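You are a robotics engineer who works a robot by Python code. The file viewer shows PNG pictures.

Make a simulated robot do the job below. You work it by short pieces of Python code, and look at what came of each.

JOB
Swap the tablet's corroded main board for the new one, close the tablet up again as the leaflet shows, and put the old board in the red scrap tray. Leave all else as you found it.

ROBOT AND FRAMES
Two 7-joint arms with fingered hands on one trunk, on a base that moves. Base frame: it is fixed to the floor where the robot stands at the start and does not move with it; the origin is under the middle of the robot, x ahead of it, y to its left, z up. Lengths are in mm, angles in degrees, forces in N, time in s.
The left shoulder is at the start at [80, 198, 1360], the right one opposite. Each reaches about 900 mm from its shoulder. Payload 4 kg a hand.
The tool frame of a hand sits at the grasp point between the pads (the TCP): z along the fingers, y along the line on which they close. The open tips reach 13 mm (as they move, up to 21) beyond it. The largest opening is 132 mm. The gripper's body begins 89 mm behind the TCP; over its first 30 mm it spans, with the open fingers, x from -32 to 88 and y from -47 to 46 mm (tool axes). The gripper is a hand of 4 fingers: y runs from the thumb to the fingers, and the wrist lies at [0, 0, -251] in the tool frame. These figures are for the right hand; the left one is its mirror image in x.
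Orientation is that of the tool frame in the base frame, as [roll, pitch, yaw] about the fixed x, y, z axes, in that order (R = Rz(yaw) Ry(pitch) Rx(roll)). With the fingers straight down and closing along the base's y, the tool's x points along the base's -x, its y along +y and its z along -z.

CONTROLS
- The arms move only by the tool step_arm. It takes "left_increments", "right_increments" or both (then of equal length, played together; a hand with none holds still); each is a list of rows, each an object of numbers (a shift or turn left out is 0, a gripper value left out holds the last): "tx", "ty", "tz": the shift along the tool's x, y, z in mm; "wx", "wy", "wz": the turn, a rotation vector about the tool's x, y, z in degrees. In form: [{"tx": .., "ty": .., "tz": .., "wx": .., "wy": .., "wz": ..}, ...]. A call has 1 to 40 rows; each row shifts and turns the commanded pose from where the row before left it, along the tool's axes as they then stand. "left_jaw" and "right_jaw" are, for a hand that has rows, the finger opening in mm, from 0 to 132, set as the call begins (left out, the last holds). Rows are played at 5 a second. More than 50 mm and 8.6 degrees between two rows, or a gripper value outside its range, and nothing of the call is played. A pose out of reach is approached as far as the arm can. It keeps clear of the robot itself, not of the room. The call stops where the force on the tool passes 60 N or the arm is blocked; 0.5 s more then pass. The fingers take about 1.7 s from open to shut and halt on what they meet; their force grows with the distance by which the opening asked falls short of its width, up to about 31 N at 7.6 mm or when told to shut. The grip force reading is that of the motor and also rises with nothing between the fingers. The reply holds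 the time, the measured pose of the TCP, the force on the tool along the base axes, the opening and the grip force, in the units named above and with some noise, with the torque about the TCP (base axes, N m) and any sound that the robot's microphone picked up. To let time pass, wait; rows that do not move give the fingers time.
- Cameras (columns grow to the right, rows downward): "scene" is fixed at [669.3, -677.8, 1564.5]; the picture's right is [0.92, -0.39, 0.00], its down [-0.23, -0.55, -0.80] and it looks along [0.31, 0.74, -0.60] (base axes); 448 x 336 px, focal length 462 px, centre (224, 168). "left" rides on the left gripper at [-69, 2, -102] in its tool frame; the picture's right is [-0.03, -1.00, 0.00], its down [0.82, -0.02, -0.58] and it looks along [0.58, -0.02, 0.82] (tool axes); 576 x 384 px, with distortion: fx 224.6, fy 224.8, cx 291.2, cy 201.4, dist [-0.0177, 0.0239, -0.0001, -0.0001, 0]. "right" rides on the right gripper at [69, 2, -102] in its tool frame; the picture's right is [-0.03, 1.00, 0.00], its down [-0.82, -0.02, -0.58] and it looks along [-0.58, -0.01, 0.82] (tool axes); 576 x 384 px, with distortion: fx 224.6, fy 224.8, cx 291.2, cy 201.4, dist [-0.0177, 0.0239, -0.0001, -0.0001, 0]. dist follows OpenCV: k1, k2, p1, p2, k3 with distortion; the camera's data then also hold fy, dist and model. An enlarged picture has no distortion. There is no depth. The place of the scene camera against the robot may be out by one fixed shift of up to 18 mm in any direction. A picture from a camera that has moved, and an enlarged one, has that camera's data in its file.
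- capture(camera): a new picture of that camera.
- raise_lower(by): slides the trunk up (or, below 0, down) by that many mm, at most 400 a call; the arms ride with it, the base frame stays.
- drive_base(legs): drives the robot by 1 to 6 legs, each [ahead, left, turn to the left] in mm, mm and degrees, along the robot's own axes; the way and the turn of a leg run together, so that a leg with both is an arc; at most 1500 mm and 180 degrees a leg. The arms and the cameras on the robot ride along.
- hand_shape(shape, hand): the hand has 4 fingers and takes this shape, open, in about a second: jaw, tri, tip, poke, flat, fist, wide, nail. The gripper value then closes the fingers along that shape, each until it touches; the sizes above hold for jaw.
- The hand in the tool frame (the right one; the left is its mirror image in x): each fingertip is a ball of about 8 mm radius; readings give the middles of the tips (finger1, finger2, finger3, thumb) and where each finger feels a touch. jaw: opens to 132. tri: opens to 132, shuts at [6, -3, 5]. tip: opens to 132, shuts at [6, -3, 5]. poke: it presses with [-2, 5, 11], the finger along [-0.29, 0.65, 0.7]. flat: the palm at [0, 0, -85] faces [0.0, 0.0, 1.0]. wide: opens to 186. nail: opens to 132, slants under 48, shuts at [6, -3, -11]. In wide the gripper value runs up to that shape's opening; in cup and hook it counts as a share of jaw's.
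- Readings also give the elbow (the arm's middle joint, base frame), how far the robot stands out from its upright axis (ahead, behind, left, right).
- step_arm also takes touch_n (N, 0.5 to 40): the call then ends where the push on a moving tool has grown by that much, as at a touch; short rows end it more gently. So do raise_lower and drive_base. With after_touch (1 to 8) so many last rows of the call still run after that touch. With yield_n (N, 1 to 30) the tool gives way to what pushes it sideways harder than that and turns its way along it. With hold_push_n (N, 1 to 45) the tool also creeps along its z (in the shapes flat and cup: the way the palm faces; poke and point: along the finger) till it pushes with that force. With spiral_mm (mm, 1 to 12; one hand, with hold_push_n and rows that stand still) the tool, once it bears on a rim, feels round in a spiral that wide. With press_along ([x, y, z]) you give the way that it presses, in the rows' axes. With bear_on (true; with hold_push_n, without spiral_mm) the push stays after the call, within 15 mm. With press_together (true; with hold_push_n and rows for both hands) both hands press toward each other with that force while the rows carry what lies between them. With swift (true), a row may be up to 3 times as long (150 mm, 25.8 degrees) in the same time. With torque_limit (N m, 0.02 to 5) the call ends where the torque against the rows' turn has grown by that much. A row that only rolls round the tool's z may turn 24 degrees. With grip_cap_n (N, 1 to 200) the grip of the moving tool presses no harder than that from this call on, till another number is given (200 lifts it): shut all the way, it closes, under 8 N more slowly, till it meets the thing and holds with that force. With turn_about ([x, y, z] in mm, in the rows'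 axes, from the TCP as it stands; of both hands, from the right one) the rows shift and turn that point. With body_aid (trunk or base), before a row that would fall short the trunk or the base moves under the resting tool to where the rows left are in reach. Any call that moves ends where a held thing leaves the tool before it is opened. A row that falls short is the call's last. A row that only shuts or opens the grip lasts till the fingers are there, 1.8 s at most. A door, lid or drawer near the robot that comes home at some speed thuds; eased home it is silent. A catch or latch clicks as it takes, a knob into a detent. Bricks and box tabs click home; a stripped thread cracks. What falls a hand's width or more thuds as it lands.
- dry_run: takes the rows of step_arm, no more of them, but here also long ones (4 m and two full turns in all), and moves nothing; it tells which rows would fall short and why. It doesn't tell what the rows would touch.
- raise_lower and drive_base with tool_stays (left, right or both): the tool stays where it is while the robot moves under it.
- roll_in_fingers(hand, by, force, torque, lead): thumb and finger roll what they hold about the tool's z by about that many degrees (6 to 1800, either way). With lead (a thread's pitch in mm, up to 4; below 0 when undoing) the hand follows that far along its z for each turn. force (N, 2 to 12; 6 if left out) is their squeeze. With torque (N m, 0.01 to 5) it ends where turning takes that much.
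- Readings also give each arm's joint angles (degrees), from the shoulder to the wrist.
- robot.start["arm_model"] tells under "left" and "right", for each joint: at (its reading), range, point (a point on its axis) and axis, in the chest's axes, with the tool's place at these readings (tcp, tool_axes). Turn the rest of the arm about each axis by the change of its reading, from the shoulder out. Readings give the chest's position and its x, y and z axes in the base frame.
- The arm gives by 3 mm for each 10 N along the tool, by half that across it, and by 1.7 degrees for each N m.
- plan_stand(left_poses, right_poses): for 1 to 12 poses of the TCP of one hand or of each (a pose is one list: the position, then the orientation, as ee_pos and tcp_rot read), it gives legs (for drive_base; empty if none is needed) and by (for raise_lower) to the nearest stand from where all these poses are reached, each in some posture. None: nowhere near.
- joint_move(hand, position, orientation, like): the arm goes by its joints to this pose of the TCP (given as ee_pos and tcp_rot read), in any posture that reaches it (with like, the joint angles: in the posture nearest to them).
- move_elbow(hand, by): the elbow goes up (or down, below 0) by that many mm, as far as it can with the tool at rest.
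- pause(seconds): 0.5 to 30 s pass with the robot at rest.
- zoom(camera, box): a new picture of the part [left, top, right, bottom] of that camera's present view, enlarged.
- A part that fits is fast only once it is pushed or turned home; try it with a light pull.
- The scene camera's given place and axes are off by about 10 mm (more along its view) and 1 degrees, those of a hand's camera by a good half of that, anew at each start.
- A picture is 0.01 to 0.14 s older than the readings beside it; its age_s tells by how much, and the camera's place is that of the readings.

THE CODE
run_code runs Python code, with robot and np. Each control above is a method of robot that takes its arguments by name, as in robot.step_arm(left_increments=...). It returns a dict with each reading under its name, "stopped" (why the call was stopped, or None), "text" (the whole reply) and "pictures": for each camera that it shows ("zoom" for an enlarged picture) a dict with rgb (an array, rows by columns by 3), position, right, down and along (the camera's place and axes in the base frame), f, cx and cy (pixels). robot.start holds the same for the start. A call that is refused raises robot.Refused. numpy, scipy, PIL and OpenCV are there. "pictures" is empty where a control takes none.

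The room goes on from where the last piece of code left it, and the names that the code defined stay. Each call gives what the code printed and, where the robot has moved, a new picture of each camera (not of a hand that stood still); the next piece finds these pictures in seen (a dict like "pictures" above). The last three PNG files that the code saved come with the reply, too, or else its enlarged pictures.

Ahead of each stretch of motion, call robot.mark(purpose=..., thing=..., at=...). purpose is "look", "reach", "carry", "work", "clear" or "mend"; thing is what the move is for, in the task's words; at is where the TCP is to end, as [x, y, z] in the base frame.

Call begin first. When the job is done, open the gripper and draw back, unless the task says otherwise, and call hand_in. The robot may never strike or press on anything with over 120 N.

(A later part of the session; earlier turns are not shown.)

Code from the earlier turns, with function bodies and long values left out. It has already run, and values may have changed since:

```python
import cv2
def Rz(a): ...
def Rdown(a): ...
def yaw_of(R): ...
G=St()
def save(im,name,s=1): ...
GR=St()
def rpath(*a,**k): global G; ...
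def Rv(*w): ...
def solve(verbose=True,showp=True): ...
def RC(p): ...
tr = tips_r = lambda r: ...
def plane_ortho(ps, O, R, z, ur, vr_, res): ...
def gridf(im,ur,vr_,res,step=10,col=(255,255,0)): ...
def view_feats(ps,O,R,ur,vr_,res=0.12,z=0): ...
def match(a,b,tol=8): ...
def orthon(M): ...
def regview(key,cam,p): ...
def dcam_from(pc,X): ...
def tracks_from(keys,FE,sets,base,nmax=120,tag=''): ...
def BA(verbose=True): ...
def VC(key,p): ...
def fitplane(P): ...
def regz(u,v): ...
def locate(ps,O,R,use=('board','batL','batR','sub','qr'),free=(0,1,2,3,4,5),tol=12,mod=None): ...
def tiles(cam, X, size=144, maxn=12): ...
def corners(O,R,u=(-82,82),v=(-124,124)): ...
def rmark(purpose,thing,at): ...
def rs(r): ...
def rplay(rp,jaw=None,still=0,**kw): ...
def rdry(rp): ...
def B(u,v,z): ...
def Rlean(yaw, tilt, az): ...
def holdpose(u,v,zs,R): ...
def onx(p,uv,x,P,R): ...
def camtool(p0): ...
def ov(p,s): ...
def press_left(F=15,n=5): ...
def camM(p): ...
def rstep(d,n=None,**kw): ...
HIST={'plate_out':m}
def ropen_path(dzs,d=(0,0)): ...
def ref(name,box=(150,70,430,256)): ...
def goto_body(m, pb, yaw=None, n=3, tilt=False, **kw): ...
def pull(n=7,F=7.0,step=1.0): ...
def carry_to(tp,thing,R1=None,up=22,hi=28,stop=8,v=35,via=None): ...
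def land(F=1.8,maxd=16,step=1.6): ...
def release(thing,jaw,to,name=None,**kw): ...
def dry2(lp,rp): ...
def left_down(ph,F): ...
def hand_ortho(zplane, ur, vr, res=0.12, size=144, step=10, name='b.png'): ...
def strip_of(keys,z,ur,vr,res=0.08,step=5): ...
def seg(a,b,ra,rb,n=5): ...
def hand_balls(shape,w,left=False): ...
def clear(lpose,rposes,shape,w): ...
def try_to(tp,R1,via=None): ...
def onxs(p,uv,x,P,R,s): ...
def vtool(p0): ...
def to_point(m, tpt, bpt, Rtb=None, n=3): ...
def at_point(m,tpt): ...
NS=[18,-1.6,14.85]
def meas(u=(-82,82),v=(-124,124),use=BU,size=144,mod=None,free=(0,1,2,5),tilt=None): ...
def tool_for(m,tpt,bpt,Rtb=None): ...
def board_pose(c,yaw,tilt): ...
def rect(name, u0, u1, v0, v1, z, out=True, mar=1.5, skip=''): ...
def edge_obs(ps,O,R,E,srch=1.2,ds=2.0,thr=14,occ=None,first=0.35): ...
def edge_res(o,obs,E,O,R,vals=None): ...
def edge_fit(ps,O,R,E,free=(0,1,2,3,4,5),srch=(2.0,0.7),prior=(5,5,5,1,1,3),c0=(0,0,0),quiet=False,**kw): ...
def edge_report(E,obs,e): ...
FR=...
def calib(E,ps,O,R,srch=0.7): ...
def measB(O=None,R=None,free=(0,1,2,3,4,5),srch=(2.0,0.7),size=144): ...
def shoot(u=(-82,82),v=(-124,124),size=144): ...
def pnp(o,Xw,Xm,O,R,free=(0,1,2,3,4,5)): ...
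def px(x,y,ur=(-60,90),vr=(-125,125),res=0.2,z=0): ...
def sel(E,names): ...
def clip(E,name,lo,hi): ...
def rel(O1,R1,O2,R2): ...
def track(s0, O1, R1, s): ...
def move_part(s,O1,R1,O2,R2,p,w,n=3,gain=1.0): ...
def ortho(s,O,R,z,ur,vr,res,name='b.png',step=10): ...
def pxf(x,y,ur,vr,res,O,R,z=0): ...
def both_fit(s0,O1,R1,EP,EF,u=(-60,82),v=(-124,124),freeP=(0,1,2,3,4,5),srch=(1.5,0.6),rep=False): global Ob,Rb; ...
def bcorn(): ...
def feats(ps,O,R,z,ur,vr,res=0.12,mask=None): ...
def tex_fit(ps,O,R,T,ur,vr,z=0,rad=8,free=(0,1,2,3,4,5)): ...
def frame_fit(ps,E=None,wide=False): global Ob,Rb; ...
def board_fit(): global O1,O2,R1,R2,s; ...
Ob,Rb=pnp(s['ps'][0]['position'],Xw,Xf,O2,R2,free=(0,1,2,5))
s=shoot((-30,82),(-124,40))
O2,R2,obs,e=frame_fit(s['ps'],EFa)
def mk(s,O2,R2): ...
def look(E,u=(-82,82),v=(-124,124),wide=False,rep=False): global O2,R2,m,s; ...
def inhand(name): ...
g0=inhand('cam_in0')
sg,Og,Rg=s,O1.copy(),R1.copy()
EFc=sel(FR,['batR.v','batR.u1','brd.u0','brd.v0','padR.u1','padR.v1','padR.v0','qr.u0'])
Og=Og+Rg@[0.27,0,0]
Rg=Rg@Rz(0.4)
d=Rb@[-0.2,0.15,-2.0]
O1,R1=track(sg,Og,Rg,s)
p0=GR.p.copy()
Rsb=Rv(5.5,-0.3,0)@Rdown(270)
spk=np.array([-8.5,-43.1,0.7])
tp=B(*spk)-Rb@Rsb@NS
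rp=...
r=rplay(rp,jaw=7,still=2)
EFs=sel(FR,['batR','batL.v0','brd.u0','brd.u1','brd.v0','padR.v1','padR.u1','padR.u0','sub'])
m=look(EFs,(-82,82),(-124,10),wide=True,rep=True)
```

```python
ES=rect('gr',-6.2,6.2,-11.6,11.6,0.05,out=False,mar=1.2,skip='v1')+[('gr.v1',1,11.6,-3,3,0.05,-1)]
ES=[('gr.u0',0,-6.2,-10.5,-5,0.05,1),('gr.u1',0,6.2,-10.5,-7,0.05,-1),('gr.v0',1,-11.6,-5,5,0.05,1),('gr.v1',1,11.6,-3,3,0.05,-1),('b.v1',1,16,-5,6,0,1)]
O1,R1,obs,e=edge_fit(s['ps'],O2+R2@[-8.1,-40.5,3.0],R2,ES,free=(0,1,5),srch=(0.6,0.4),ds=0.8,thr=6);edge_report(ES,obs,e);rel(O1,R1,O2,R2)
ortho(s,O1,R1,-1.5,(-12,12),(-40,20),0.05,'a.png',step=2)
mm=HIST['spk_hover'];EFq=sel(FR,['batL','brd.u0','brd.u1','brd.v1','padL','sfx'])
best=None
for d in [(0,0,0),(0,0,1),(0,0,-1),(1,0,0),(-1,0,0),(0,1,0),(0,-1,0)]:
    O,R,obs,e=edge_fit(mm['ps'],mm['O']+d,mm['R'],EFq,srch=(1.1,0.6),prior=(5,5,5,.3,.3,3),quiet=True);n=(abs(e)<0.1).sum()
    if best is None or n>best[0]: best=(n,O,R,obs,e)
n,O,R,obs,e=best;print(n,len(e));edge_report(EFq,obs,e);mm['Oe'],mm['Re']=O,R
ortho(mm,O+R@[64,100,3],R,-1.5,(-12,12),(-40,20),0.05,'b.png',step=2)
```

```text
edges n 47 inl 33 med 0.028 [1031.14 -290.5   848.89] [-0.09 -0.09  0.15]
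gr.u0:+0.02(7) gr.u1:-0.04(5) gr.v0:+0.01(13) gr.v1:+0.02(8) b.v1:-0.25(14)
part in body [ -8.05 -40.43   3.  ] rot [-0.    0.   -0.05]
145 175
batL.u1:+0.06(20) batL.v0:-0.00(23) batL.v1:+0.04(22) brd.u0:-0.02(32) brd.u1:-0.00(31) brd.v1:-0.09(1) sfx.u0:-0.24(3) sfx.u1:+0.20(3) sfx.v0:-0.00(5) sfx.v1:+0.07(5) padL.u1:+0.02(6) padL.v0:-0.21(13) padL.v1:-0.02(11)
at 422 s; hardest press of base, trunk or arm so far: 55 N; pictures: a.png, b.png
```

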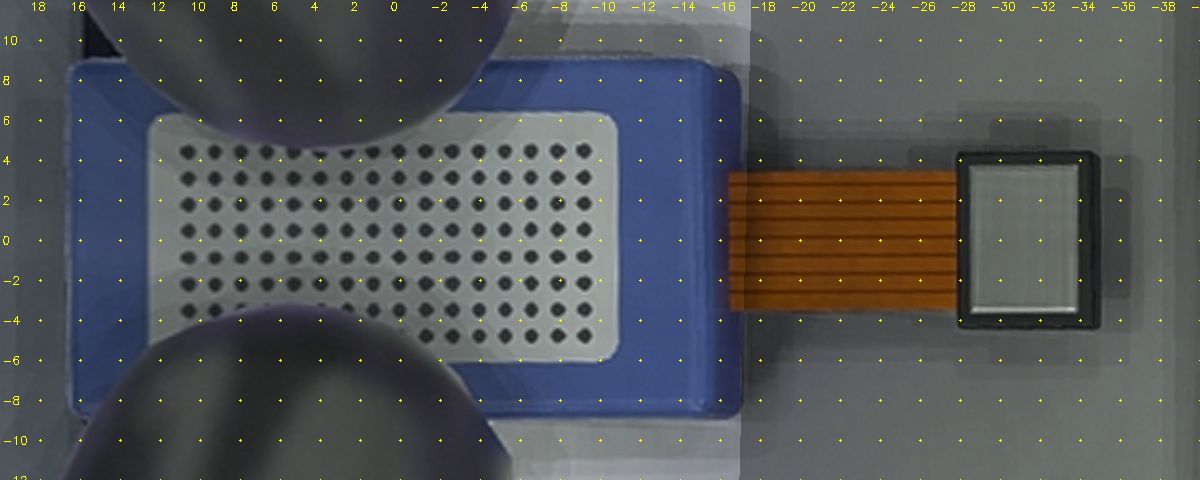

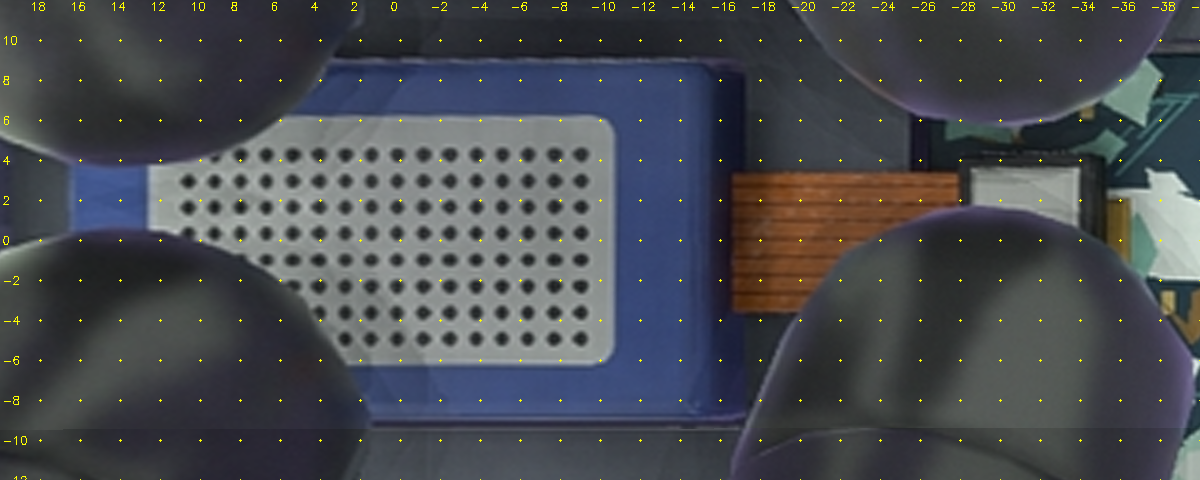

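```python
ES=ES[:4]+rect('cn',-3.7,3.7,-33.9,-28.5,-1.5,out=False,mar=0.8)+[('fx.u0',0,-3.5,-26.5,-18,-2.7,-1),('fx.u1',0,3.5,-26.5,-18,-2.7,1)]
ES=calib(ES,s['ps'],O1,R1,srch=0.4)
tp=to_point(m,[0,0,0],(-10.25,-26.5,17.6),Rsb,n=1)[0];d=tp[0]-GR.p;print(d)
rp=[(GR.p+[d[0]*a,d[1]*a,d[2]*b],tp[1]) for a,b in [(0.5,0.1),(0.9,0.35),(1,0.6),(1,0.8),(1,0.93),(1,1)]]
r=rplay(rp,still=1);print(r['right_fingertips'])
EFs=sel(FR,['batR.u','batR.v0','batL.v0','brd.u0','brd.u1','brd.v0','padR.v1','padR.u1','padR.u0','sub'])
m=look(EFs,(-82,82),(-124,10));print(at_point(m,NS))
def pfit(E,O,R,free=(0,1,5),srch=(0.8,0.4),rep=True,**kw):
    O1,R1,obs,e=edge_fit(s['ps'],O,R,E,free=free,srch=srch,ds=0.8,thr=6,**kw)
    if rep: edge_report(E,obs,e)
    rel(O1,R1,O2,R2);return O1,R1
O1,R1=pfit(ES,O2+R2@[-8.05,-40.43,3],R2)
save(inhand('x'),'a.png',2)
```

```text
gr.u0 -6.20->-6.18 sd 0.02; gr.u1 6.20->6.16 sd 0.01; gr.v0 -11.60->-11.59 sd 0.01; gr.v1 11.60->11.62 sd 0.01; cn.u0 -3.70->-3.36 sd 0.00; cn.u1 3.70->3.73 sd 0.13; cn.v0 -33.90->-33.90 sd 0.01; cn.v1 -28.50->-28.53 sd 0.08; fx.u0 -3.50->-3.43 sd 0.13; fx.u1 3.50->3.80 sd 0.13; 
[ 1.33  1.87 -9.73]
t 423.3 | R [1028.96 -275.29  863.2 ] err [-1.03 -1.11  0.47] rerr [-0.21 -0.07  0.08] F [-0.76  0.63 -0.9 ] T [-0.04 -0.03  0.05] w 7.3 gf 0.0 | LF [-0.25  0.59  0.1 ] | touch None
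[[17.7, 11.6, 5.2], [-18.3, 11.2, 5.4], [-18.4, -11.0, 4.7], [18.7, -11.9, 5.2]]
frame n 220 inl 205 med 0.023 [1040.01 -249.45  846.37] [-0.04  0.01  0.25]
tool in body [ -9.76 -26.04  17.92] yaw 270.10 [0.23 5.55]
[ -8.07 -42.52   1.41]
edges n 81 inl 75 med 0.011 [1032.14 -289.89  849.4 ] [-0.04  0.01  0.23]
gr.u0:+0.01(7) gr.u1:+0.01(5) gr.v0:-0.00(13) gr.v1:+0.02(8) cn.u0:-0.00(5) cn.u1:+0.01(5) cn.v0:-0.02(8) cn.v1:+0.01(8) fx.u0:+0.00(11) fx.u1:-0.22(11)
part in body [ -8.05 -40.4    3.  ] rot [ 0.    0.   -0.02]
at 423 s; hardest press of base, trunk or arm so far: 55 N; pictures: scene, right, a.png
```

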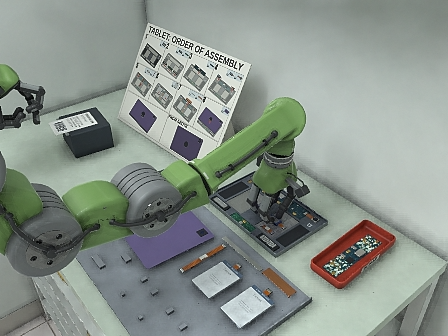

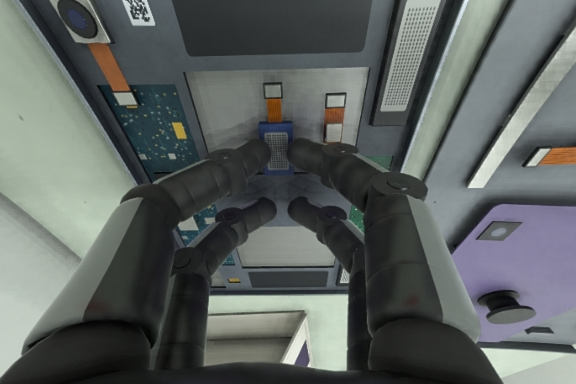

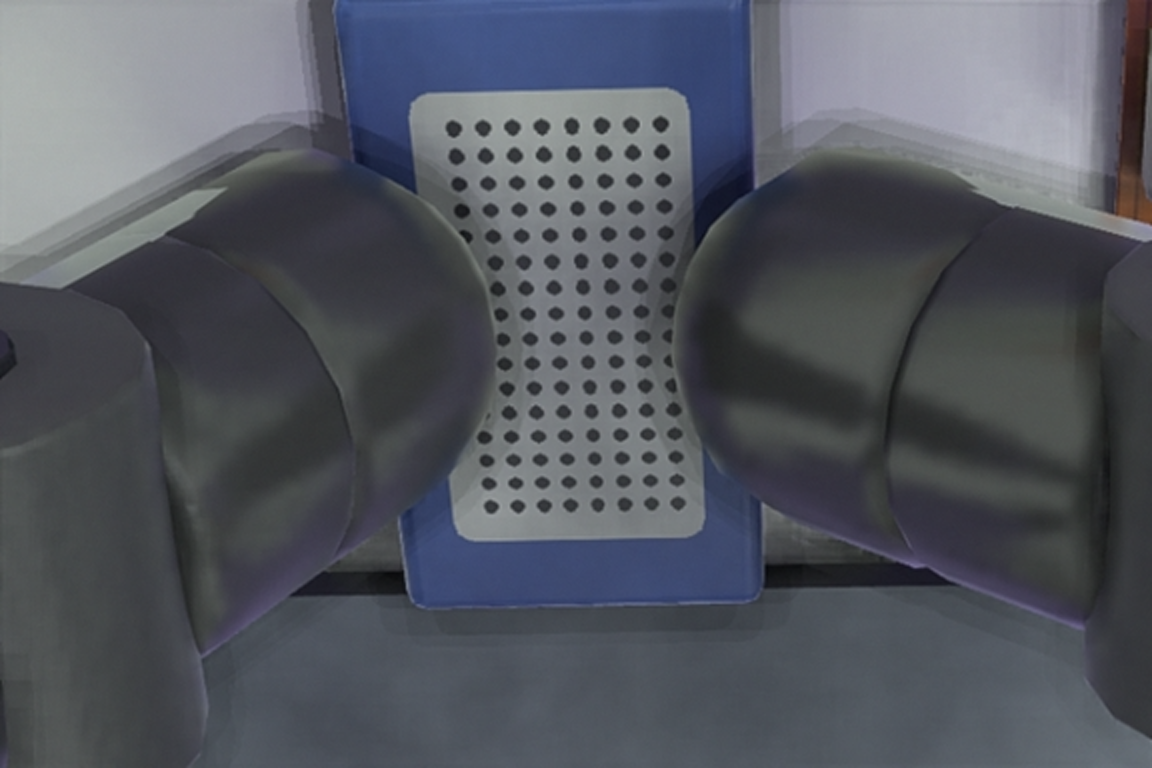

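```python
r=rplay([(GR.p+[0,0,-0.5],GR.R)],jaw=0,still=7,grip_cap_n=9);print(r['right_fingertips'])
m=look(EFs,(-82,82),(-124,10));print(at_point(m,NS))
ES=[e for e in ES if e[0]!='fx.u1']
O1,R1=pfit(ES,O2+R2@[-8.05,-40.43,3],R2,free=(0,1,3,5))
g0=inhand('spk_in0');save(g0,'a.png',2)
```

```text
t 425.3 | R [1028.39 -274.72  863.8 ] err [-1.6  -0.54  1.57] rerr [-0.31 -0.07 -0.02] F [ 0.62 -0.17  1.97] T [-0.09 -0.02  0.03] w 0.0 gf 9.2 | LF [-0.07 -0.18  0.02] | touch [[18.5, 9.0, 14.4], None, None, [19.0, -9.1, 13.3]]
[[18.1, 10.0, 4.2], [-17.7, 7.0, 3.9], [-17.9, -4.6, 4.2], [18.5, -8.6, 5.3]]
frame n 219 inl 207 med 0.022 [1038.95 -249.24  845.17] [-0.04 -0.1   0.31]
tool in body [-10.41 -26.08  17.82] yaw 270.14 [0.29 5.45]
[ -8.69 -42.58   1.34]
edges n 62 inl 47 med 0.044 [1031.31 -289.69  848.18] [ 0.   -0.1  -0.37]
gr.u0:+0.16(7) gr.u1:+0.46(3) gr.v0:-0.02(13) gr.v1:+0.02(8) cn.u1:+0.32(5) cn.v0:-0.00(8) cn.v1:+0.01(7) fx.u0:-0.06(11)
part in body [ -7.85 -40.41   3.  ] rot [ 0.05  0.   -0.68]
at 425 s; hardest press of base, trunk or arm so far: 55 N; pictures: scene, right, a.png
```

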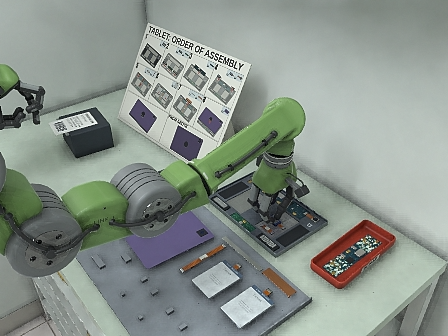

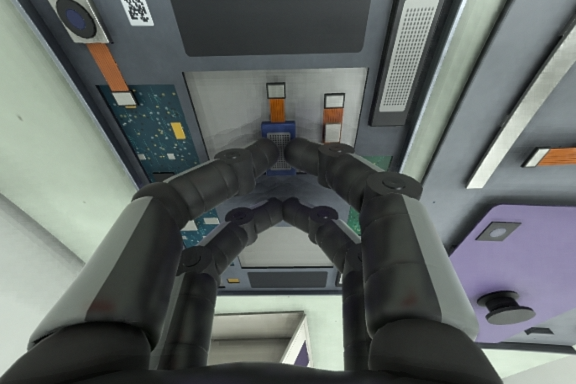

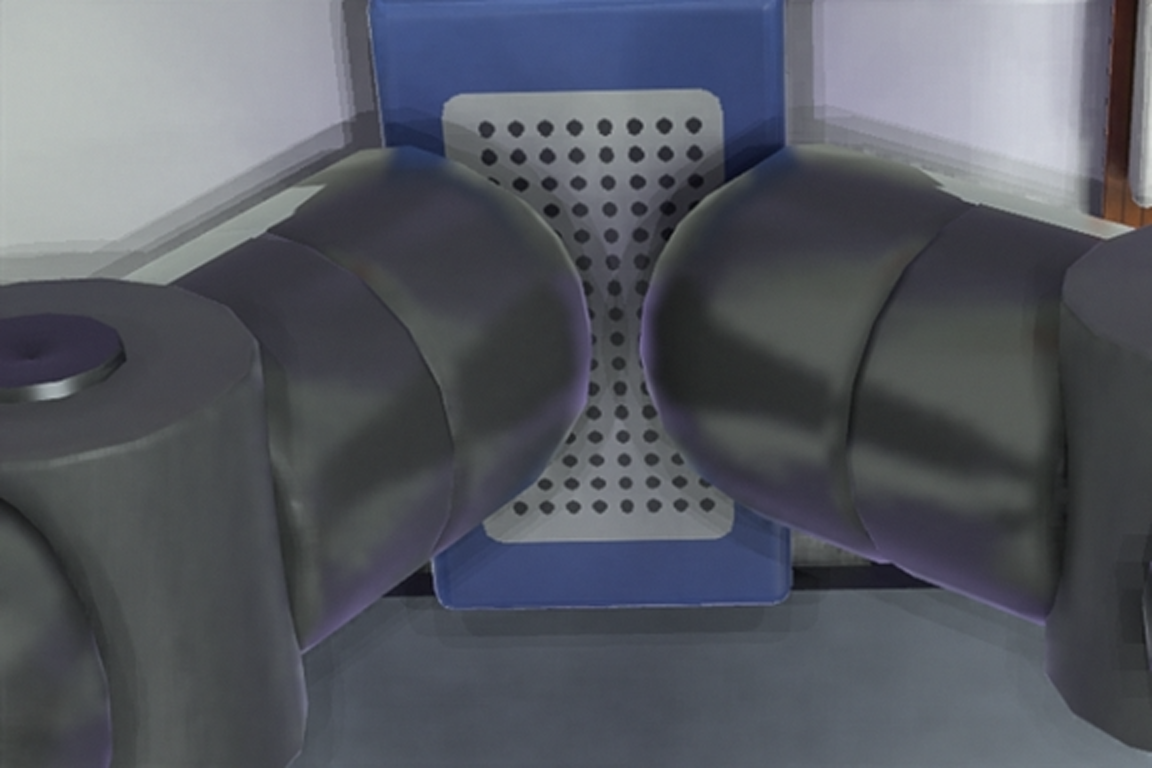

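```python
O1,R1=pfit(ES,O2+R2@[-8.8,-40.43,3],R2,free=(0,1,3,5))
sg,Og,Rg=s,O1.copy(),R1.copy()
tp=move_part(s,O1,R1,O2,R2,(63.3,100,8.0),(0,0,0),n=1)[0]
rp=rpath([GR.p+[0,0,17],tp[0]+[0,0,10],tp[0]],R1=tp[1],v=26,rnd=10,rot=(0.1,0.9));print(len(rp))
rmark('carry','blue speaker',tp[0]-[0,0,5])
r=rplay(rp,still=1);print(r['right_fingertips'])
EFq=sel(FR,['batL','brd.u0','brd.u1','padL.u','padL.v1','batR.v1'])
m=look(EFq,(-82,82),(-30,124),wide=True,rep=True)
O1,R1=track(sg,Og,Rg,s);rel(O1,R1,O2,R2)
O1,R1=pfit(ES,O1,R1,free=(0,1,2,3,5),prior=(5,5,0.3,1,1,3))
save(np.hstack([g0,inhand('x')]),'a.png')
ortho(s,O2,R2,0,(45,82),(58,124),0.06,step=2)
```

```text
edges n 61 inl 53 med 0.039 [1030.13 -289.69  848.18] [ 0.03 -0.1  -0.35]
gr.u0:+0.04(7) gr.v0:-0.01(13) gr.v1:+0.01(8) cn.u0:-0.16(1) cn.u1:-0.24(5) cn.v0:+0.00(8) cn.v1:+0.01(8) fx.u0:-0.00(11)
part in body [ -9.04 -40.41   3.  ] rot [ 0.07  0.   -0.66]
tool step [ 71.39 140.81   5.01] [-0.07  0.    0.66]
9
t 428.3 | R [1101.08 -133.82  867.6 ] err [-0.29 -0.45  0.36] rerr [ 0.27 -0.06 -0.09] F [ 0.31 -0.4  -0.5 ] T [-0.01  0.02  0.01] w 0.0 gf 8.9 | LF [ 0.01  0.41 -0.1 ] | touch [[19.3, 9.3, 14.4], None, None, [19.2, -9.3, 13.4]]
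[[18.1, 10.0, 4.2], [-17.7, 7.0, 3.9], [-17.9, -4.6, 4.2], [19.2, -8.2, 4.9]]
frame n 159 inl 157 med 0.022 [1039.78 -249.53  845.83] [0.13 0.02 0.35]
batL.u0:+0.02(19) batL.u1:+0.03(20) batL.v1:+0.01(41) brd.u0:-0.06(18) brd.u1:+0.01(18) padL.u0:-0.05(13) padL.u1:+0.03(5) padL.v1:-0.02(25)
tool in body [ 61.9  114.19  22.52] yaw 270.59 [0.31 5.64]
part in body [63.4  99.92  7.65] rot [ 0.26 -0.07 -0.22]
edges n 60 inl 57 med 0.030 [1102.39 -149.3   853.63] [ 0.31 -0.04  0.28]
gr.u0:+0.06(7) gr.v0:+0.00(13) gr.v1:+0.01(8) cn.u1:+0.03(5) cn.v0:-0.00(8) cn.v1:+0.02(8) fx.u0:-0.04(11)
part in body [63.23 99.86  7.61] rot [ 0.19 -0.07 -0.07]
at 428 s; hardest press of base, trunk or arm so far: 55 N; pictures: scene, right, a.png, b.png
```

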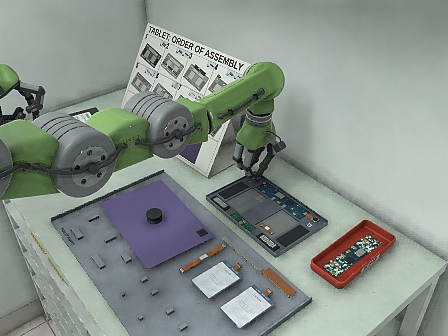

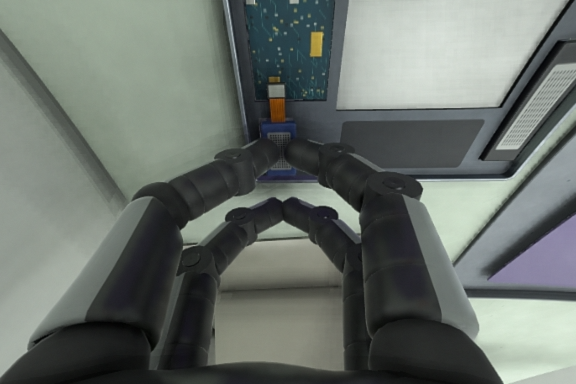

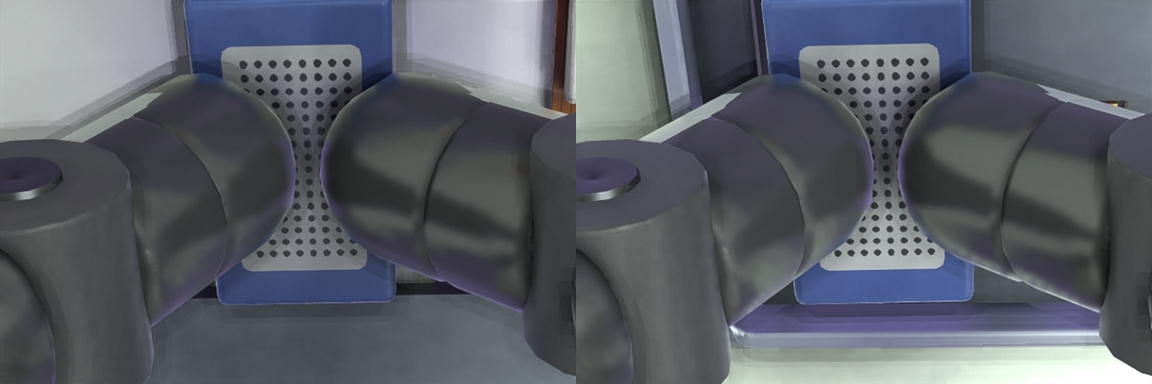

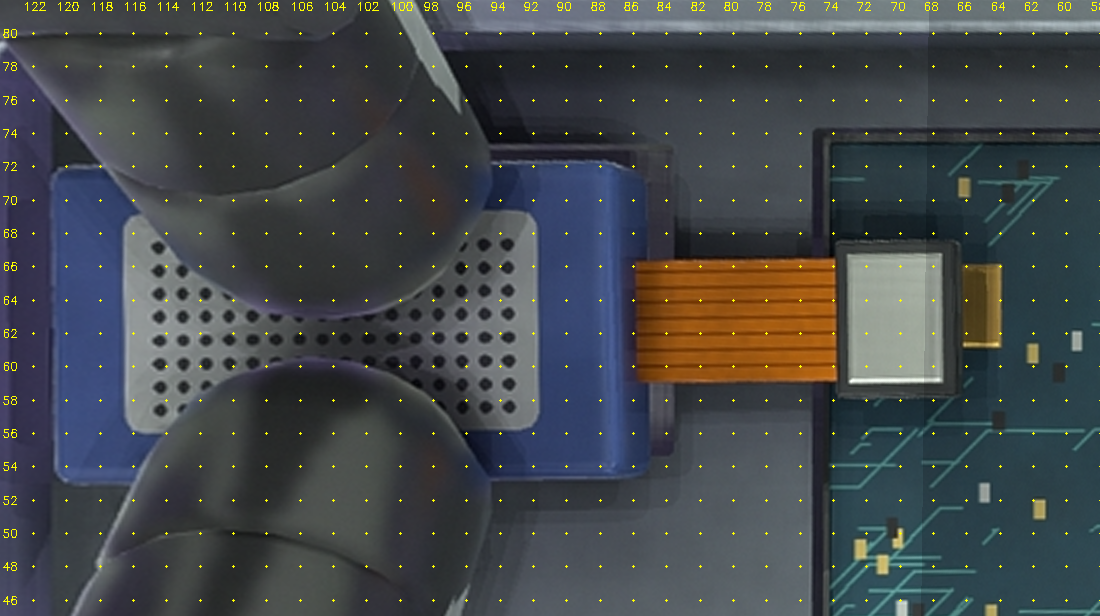

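```python
def pfit(E,O,R,free=(0,1,5),srch=(0.5,0.35),rep=True,rng=1.5,st=0.5,yaws=(0,),**kw):
    best=None;g=np.arange(-rng,rng+1e-6,st)
    for y in yaws:
      for a in g:
        for b in g:
            Oi=O+R@[a,b,0];Ri=R@Rz(y);obs=edge_obs(s['ps'],Oi,Ri,E,srch=0.4,ds=1.6,thr=6)
            sc=len(obs)
            if best is None: best=[]
            best.append((sc,a,b,y))
    best.sort(reverse=True);res=[]
    for sc,a,b,y in best[:8]:
        try: O1,R1,obs,e=edge_fit(s['ps'],O+R@[a,b,0],R@Rz(y),E,free=free,srch=srch,ds=0.8,thr=6,quiet=True,**kw)
        except Exception as ex: continue
        res.append(((abs(e)<0.1).sum(),O1,R1,obs,e))
    res.sort(key=lambda t:-t[0]);n,O1,R1,obs,e=res[0];print('part inl',[t[0] for t in res],'of',len(e))
    if rep: edge_report(E,obs,e)
    rel(O1,R1,O2,R2);return O1,R1
def overlay(E,O1,R1,z,ur,vr,res,name='b.png',step=2,extra=()):
    im,M=plane_ortho(s['ps'],O2,R2,z,ur,vr,res);im=gridf(im,ur,vr,res,step=step);o=R2.T@(s['ps'][0]['position']-O2)
    for EE,O,R,col in [(E,O1,R1,(255,0,255))]+list(extra):
        for nm,ax,val,lo,hi,zz,side in EE:
            for t in np.arange(lo,hi+1e-6,0.6):
                c=np.zeros(3);c[ax]=val;c[1-ax]=t;c[2]=zz;X=R2.T@(O+R@c-O2);X=o+(X-o)*(z-o[2])/(X[2]-o[2])
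                cv2.circle(im,(int(round((vr[1]-X[1])/res-.5)),int(round((ur[1]-X[0])/res-.5))),1,col,-1)
    save(im,name)
ES2=ES+[('bo.u0',0,-9,-14,-10.5,-0.8,-1),('bo.u1',0,9,-14,-10.5,-0.6,1),('bo.v1',1,15.75,-5,5,0,1),('gr.u1b',0,6.16,-10.5,-8.5,0.05,1),('gr.u0b',0,-6.18,-10.5,-8.5,0.05,-1),('cf.u0',0,-4.45,-33.5,-28.8,-1.8,-1),('cf.u1',0,4.45,-33.5,-28.8,-1.8,1),('cf.v1',1,-27.85,-3,3,-1.6,1)]
ES2=[e for e in ES2 if e[0] not in ('gr.u0','gr.u1','cn.u0')]
O1,R1=pfit(ES2,O1+R1@[-0.6,0,0],R1,free=(0,1,2,3,5),prior=(5,5,0.3,1,1,3),rng=1.0)
overlay(ES2,O1,R1,0,(45,82),(58,124),0.06)
```

```text
part inl [np.int64(91), np.int64(91), np.int64(91), np.int64(80), np.int64(80), np.int64(80), np.int64(74), np.int64(71)] of 102
gr.v0:-0.02(13) gr.v1:+0.02(8) cn.u1:+0.00(5) cn.v0:-0.00(8) cn.v1:+0.00(8) fx.u0:-0.01(11) bo.u0:+0.02(5) bo.u1:+0.03(5) bo.v1:-0.01(13) gr.u1b:-0.02(3) gr.u0b:+0.02(3) cf.u0:-0.05(6) cf.u1:+0.12(6) cf.v1:+0.02(8)
part in body [62.2 99.8  7.7] rot [-0.1  -0.06  0.36]
at 428 s; hardest press of base, trunk or arm so far: 55 N; pictures: b.png
```

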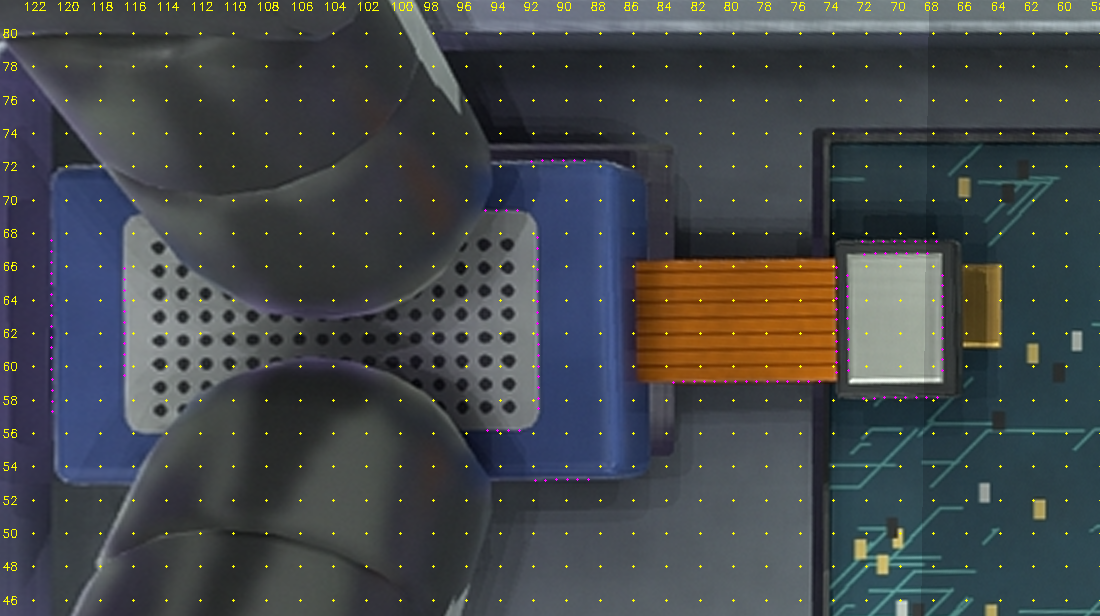

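```python
sg,Og,Rg=s,O1.copy(),R1.copy()
rp=move_part(s,O1,R1,O2,R2,(64.0,100.0,5.7),(0,0,0),n=4)
r=rplay(rp,still=1);print(r['right_fingertips'])
m=look(EFq,(-82,82),(-30,124))
O1,R1=track(sg,Og,Rg,s);rel(O1,R1,O2,R2)
O1,R1=pfit(ES2,O1,R1,free=(0,1,2,3,5),prior=(5,5,0.3,1,1,3),rng=0.5)
overlay(ES2,O1,R1,0,(45,82),(58,124),0.06)
```

```text
tool step [ 1.91  0.19 -1.97] [ 0.1   0.06 -0.36]
t 429.3 | R [1102.96 -133.41  864.2 ] err [-0.32 -0.23 -1.06] rerr [ 0.17 -0.03  0.28] F [-0.56 -0.16 -0.9 ] T [0. 0. 0.] w 0.0 gf 8.8 | LF [-0.25 -0.14  0.1 ] | touch [[18.9, 9.1, 14.4], None, None, [19.0, -8.6, 14.1]]
[[18.1, 10.0, 4.2], [-17.7, 7.0, 3.9], [-17.9, -4.6, 4.2], [19.2, -8.2, 4.9]]
frame n 157 inl 156 med 0.023 [1039.08 -248.45  845.97] [0.14 0.03 0.3 ]
tool in body [ 63.47 114.55  19.36] yaw 270.60 [0.27 5.63]
part in body [ 63.75 100.16   4.54] rot [-0.11 -0.02  0.37]
part inl [np.int64(101), np.int64(101), np.int64(101), np.int64(99), np.int64(99), np.int64(99), np.int64(71), np.int64(43)] of 102
gr.v0:-0.02(13) gr.v1:+0.05(8) cn.u1:-0.01(5) cn.v0:-0.01(8) cn.v1:+0.00(8) fx.u0:-0.01(11) bo.u0:+0.02(5) bo.u1:+0.02(5) bo.v1:-0.01(13) gr.u1b:-0.01(3) gr.u0b:+0.02(3) cf.u0:-0.05(6) cf.u1:+0.08(6) cf.v1:+0.03(8)
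part in body [ 63.75 100.12   4.63] rot [ 0.05 -0.02  0.38]
at 429 s; hardest press of base, trunk or arm so far: 55 N; pictures: scene, right, b.png
```

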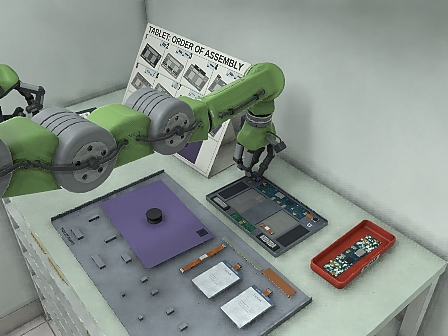

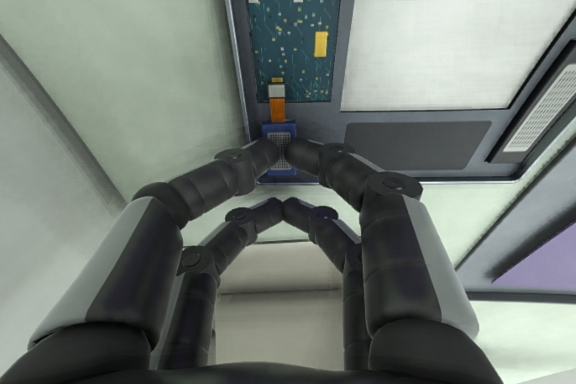

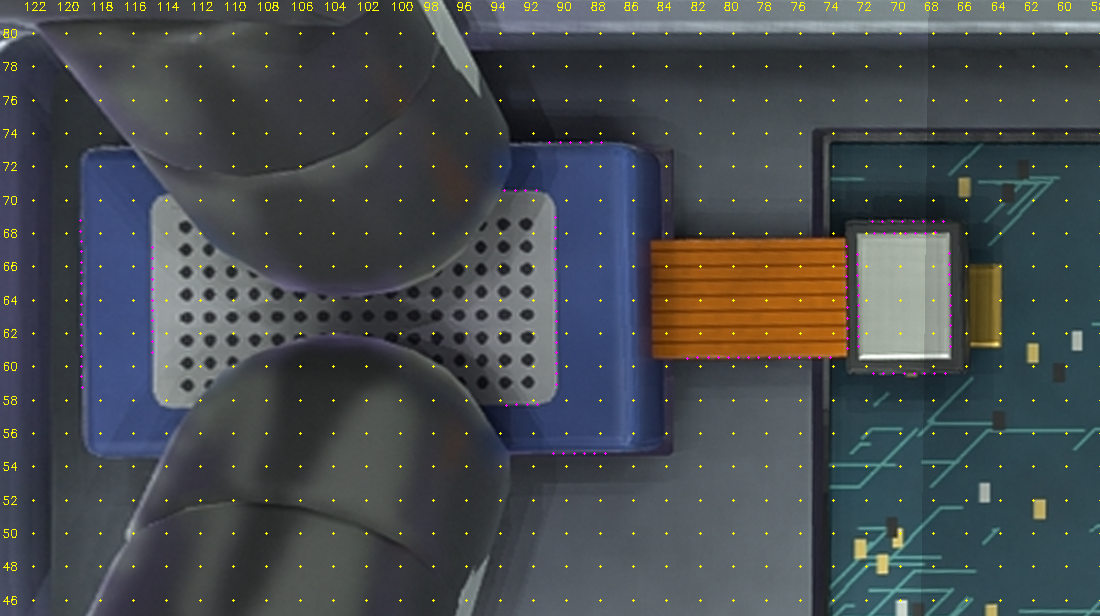

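```python
rmark('work','blue speaker',GR.p+[0,0,-1.7])
d=Rb@[0.2,-0.05,-2.4]
r=rplay([(GR.p+d*[a,a,b],GR.R) for a,b in [(0.7,0.2),(1,0.5),(1,0.8),(1,1)]],still=1);print(r['right_fingertips'])
m=look(EFq,(-82,82),(-30,124))
O1,R1=track(sg,Og,Rg,s)
O1,R1=pfit(ES2,O1,R1,free=(0,1,2,3,5),prior=(5,5,1,1,1,3),rng=0.5)
overlay(ES2,O1,R1,0,(45,82),(58,124),0.06)
```

```text
t 430.4 | R [1102.21 -134.24  864.2 ] err [-1.27 -1.01  1.34] rerr [ 0.17 -0.03  0.28] F [ 0.11 -0.34  0.2 ] T [-0.01 -0.02 -0.02] w 0.0 gf 9.0 | LF [-0.75 -0.1   0.2 ] | touch [[18.8, 8.7, 14.1], None, None, [18.5, -9.0, 14.0]]
[[18.1, 10.0, 4.2], [-17.7, 7.0, 3.9], [-17.9, -4.6, 4.2], [19.2, -8.2, 4.9]]
frame n 158 inl 152 med 0.021 [1040.74 -248.4   845.76] [0.14 0.02 0.3 ]
tool in body [ 63.53 114.42  18.14] yaw 270.60 [0.3  5.61]
part inl [np.int64(95), np.int64(95), np.int64(94), np.int64(94), np.int64(94), np.int64(94), np.int64(94), np.int64(73)] of 102
gr.v0:-0.03(13) gr.v1:+0.03(8) cn.u1:-0.02(5) cn.v0:-0.01(8) cn.v1:+0.01(8) fx.u0:-0.00(11) bo.u0:-0.16(5) bo.u1:+0.06(5) bo.v1:-0.01(13) gr.u1b:-0.02(3) gr.u0b:+0.02(3) cf.u0:-0.03(6) cf.u1:+0.08(6) cf.v1:+0.04(8)
part in body [63.79 99.96  3.43] rot [-0.29 -0.05  0.41]
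at 430 s; hardest press of base, trunk or arm so far: 55 N; pictures: scene, b.png
```

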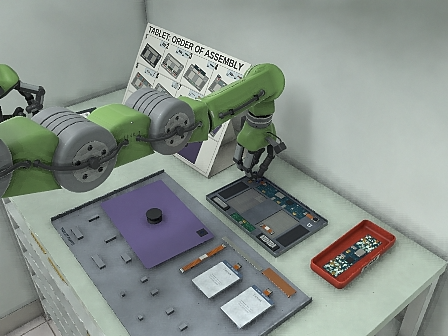

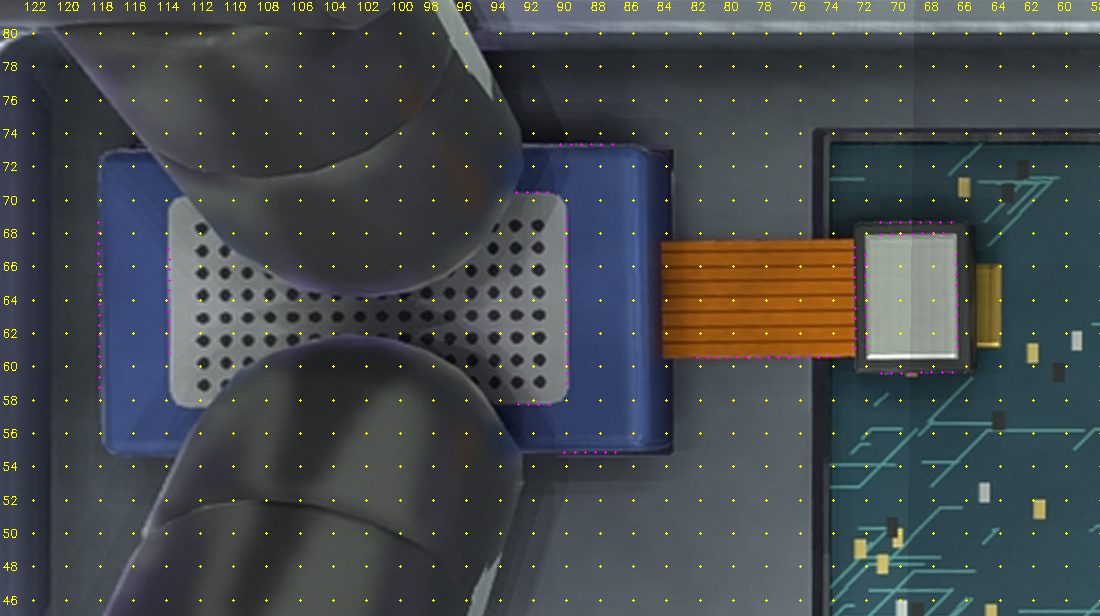

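```python
r=rplay([(GR.p+[0,0,-0.8*i],GR.R) for i in range(1,5)],still=1,touch_n=5);print(r['right_fingertips'])
m=look(EFq,(-82,82),(-30,124))
O1,R1=pfit(ES2,O2+R2@[63.8,100,3],R2@Rz(0.4),free=(0,1,2,3,5),prior=(5,5,1,1,1,3),rng=0.5)
```

```text
t 432.2 | R [1102.66 -134.88  862.9 ] err [0. 0. 0.] rerr [ 0.07 -0.03  0.28] F [ 0.84 -0.34  3.2 ] T [-0.06 -0.06  0.01] w 0.0 gf 8.6 | LF [-0.71 -0.32 -0.4 ] | touch [[19.3, 9.2, 13.3], None, None, [17.7, -8.8, 13.5]]
   ! heard: snap
   ! stopped in row 5 (right hand): the force on the tool changed by as much as was asked; the commanded pose now lies on the row's line, as far along as the tool got
[[18.1, 10.0, 4.2], [-17.7, 7.0, 3.9], [-17.9, -4.6, 4.2], [19.2, -8.2, 4.9]]
frame n 156 inl 150 med 0.024 [1040.86 -249.45  844.98] [0.16 0.03 0.22]
tool in body [ 63.88 114.38  17.87] yaw 270.68 [0.24 5.51]
part inl [np.int64(100), np.int64(100), np.int64(99), np.int64(99), np.int64(69), np.int64(68), np.int64(63), np.int64(50)] of 102
gr.v0:-0.03(13) gr.v1:+0.02(8) cn.u1:-0.02(5) cn.v0:-0.01(8) cn.v1:+0.01(8) fx.u0:-0.01(11) bo.u0:-0.00(5) bo.u1:+0.03(5) bo.v1:-0.00(13) gr.u1b:-0.01(3) gr.u0b:-0.00(3) cf.u0:-0.05(6) cf.u1:+0.08(6) cf.v1:+0.03(8)
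part in body [63.99 99.9   3.22] rot [-0.53  0.    0.46]
at 432 s; hardest press of base, trunk or arm so far: 55 N; pictures: scene, 2039_zoom.png, 2040_zoom.png, 2041_zoom.png
```

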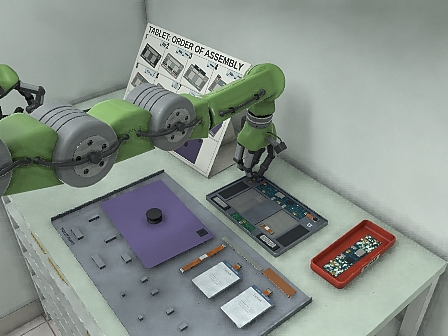

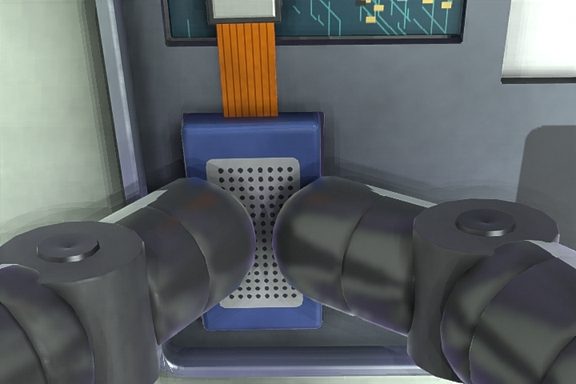

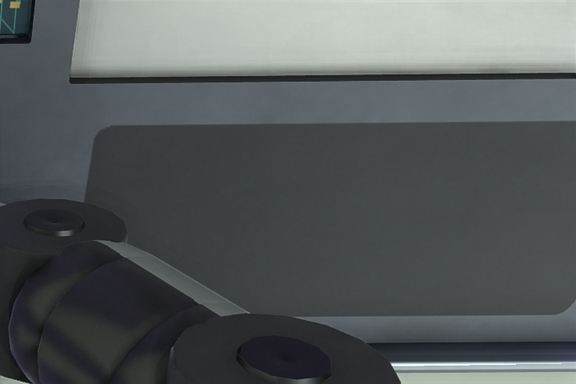

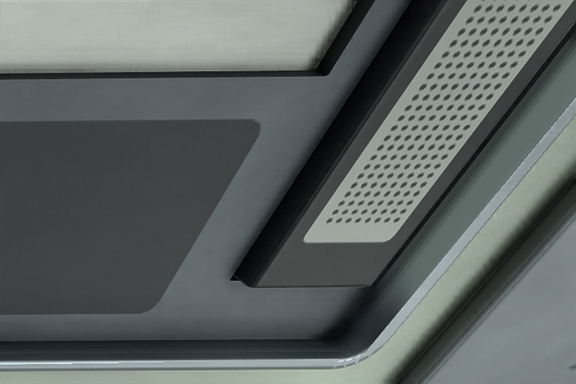

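```python
for k in ['sflex_hover','sflex_back','sflex_grip']:
    mm=HIST[k];print(k,mm['pb'],yaw_of(mm['Rb']),mm['Rb'][:2,2]*57.3)
save(np.vstack([np.hstack([HIST['sflex_seated']['z']['rgb'],HIST['sflex_park']['z']['rgb']]),np.hstack([cv2.resize(HIST['sflex_back']['full']['rgb'],(576,384)),cv2.resize(HIST['sflex_hover']['full']['rgb'],(576,384))])]),'a.png')
mm=HIST['sflex_hover'];ortho(mm,mm['O'],mm['R'],2,(32,76),(58,112),0.05,'b.png',step=2)
mm=HIST['sflex_grip'];ortho(mm,mm['O'],mm['R'],2,(32,76),(58,112),0.05,'c.png',step=2)
```

```text
sflex_hover [45.63 68.37  7.6 ] 269.86991154859084 [0.02 0.01]
sflex_back [31.39 22.5  31.44] 270.4579184464319 [-0.42  0.29]
sflex_grip [43.68 60.22 -0.39] 270.0866126024681 [0.39 0.04]
at 432 s; hardest press of base, trunk or arm so far: 55 N; pictures: a.png, b.png, c.png
```

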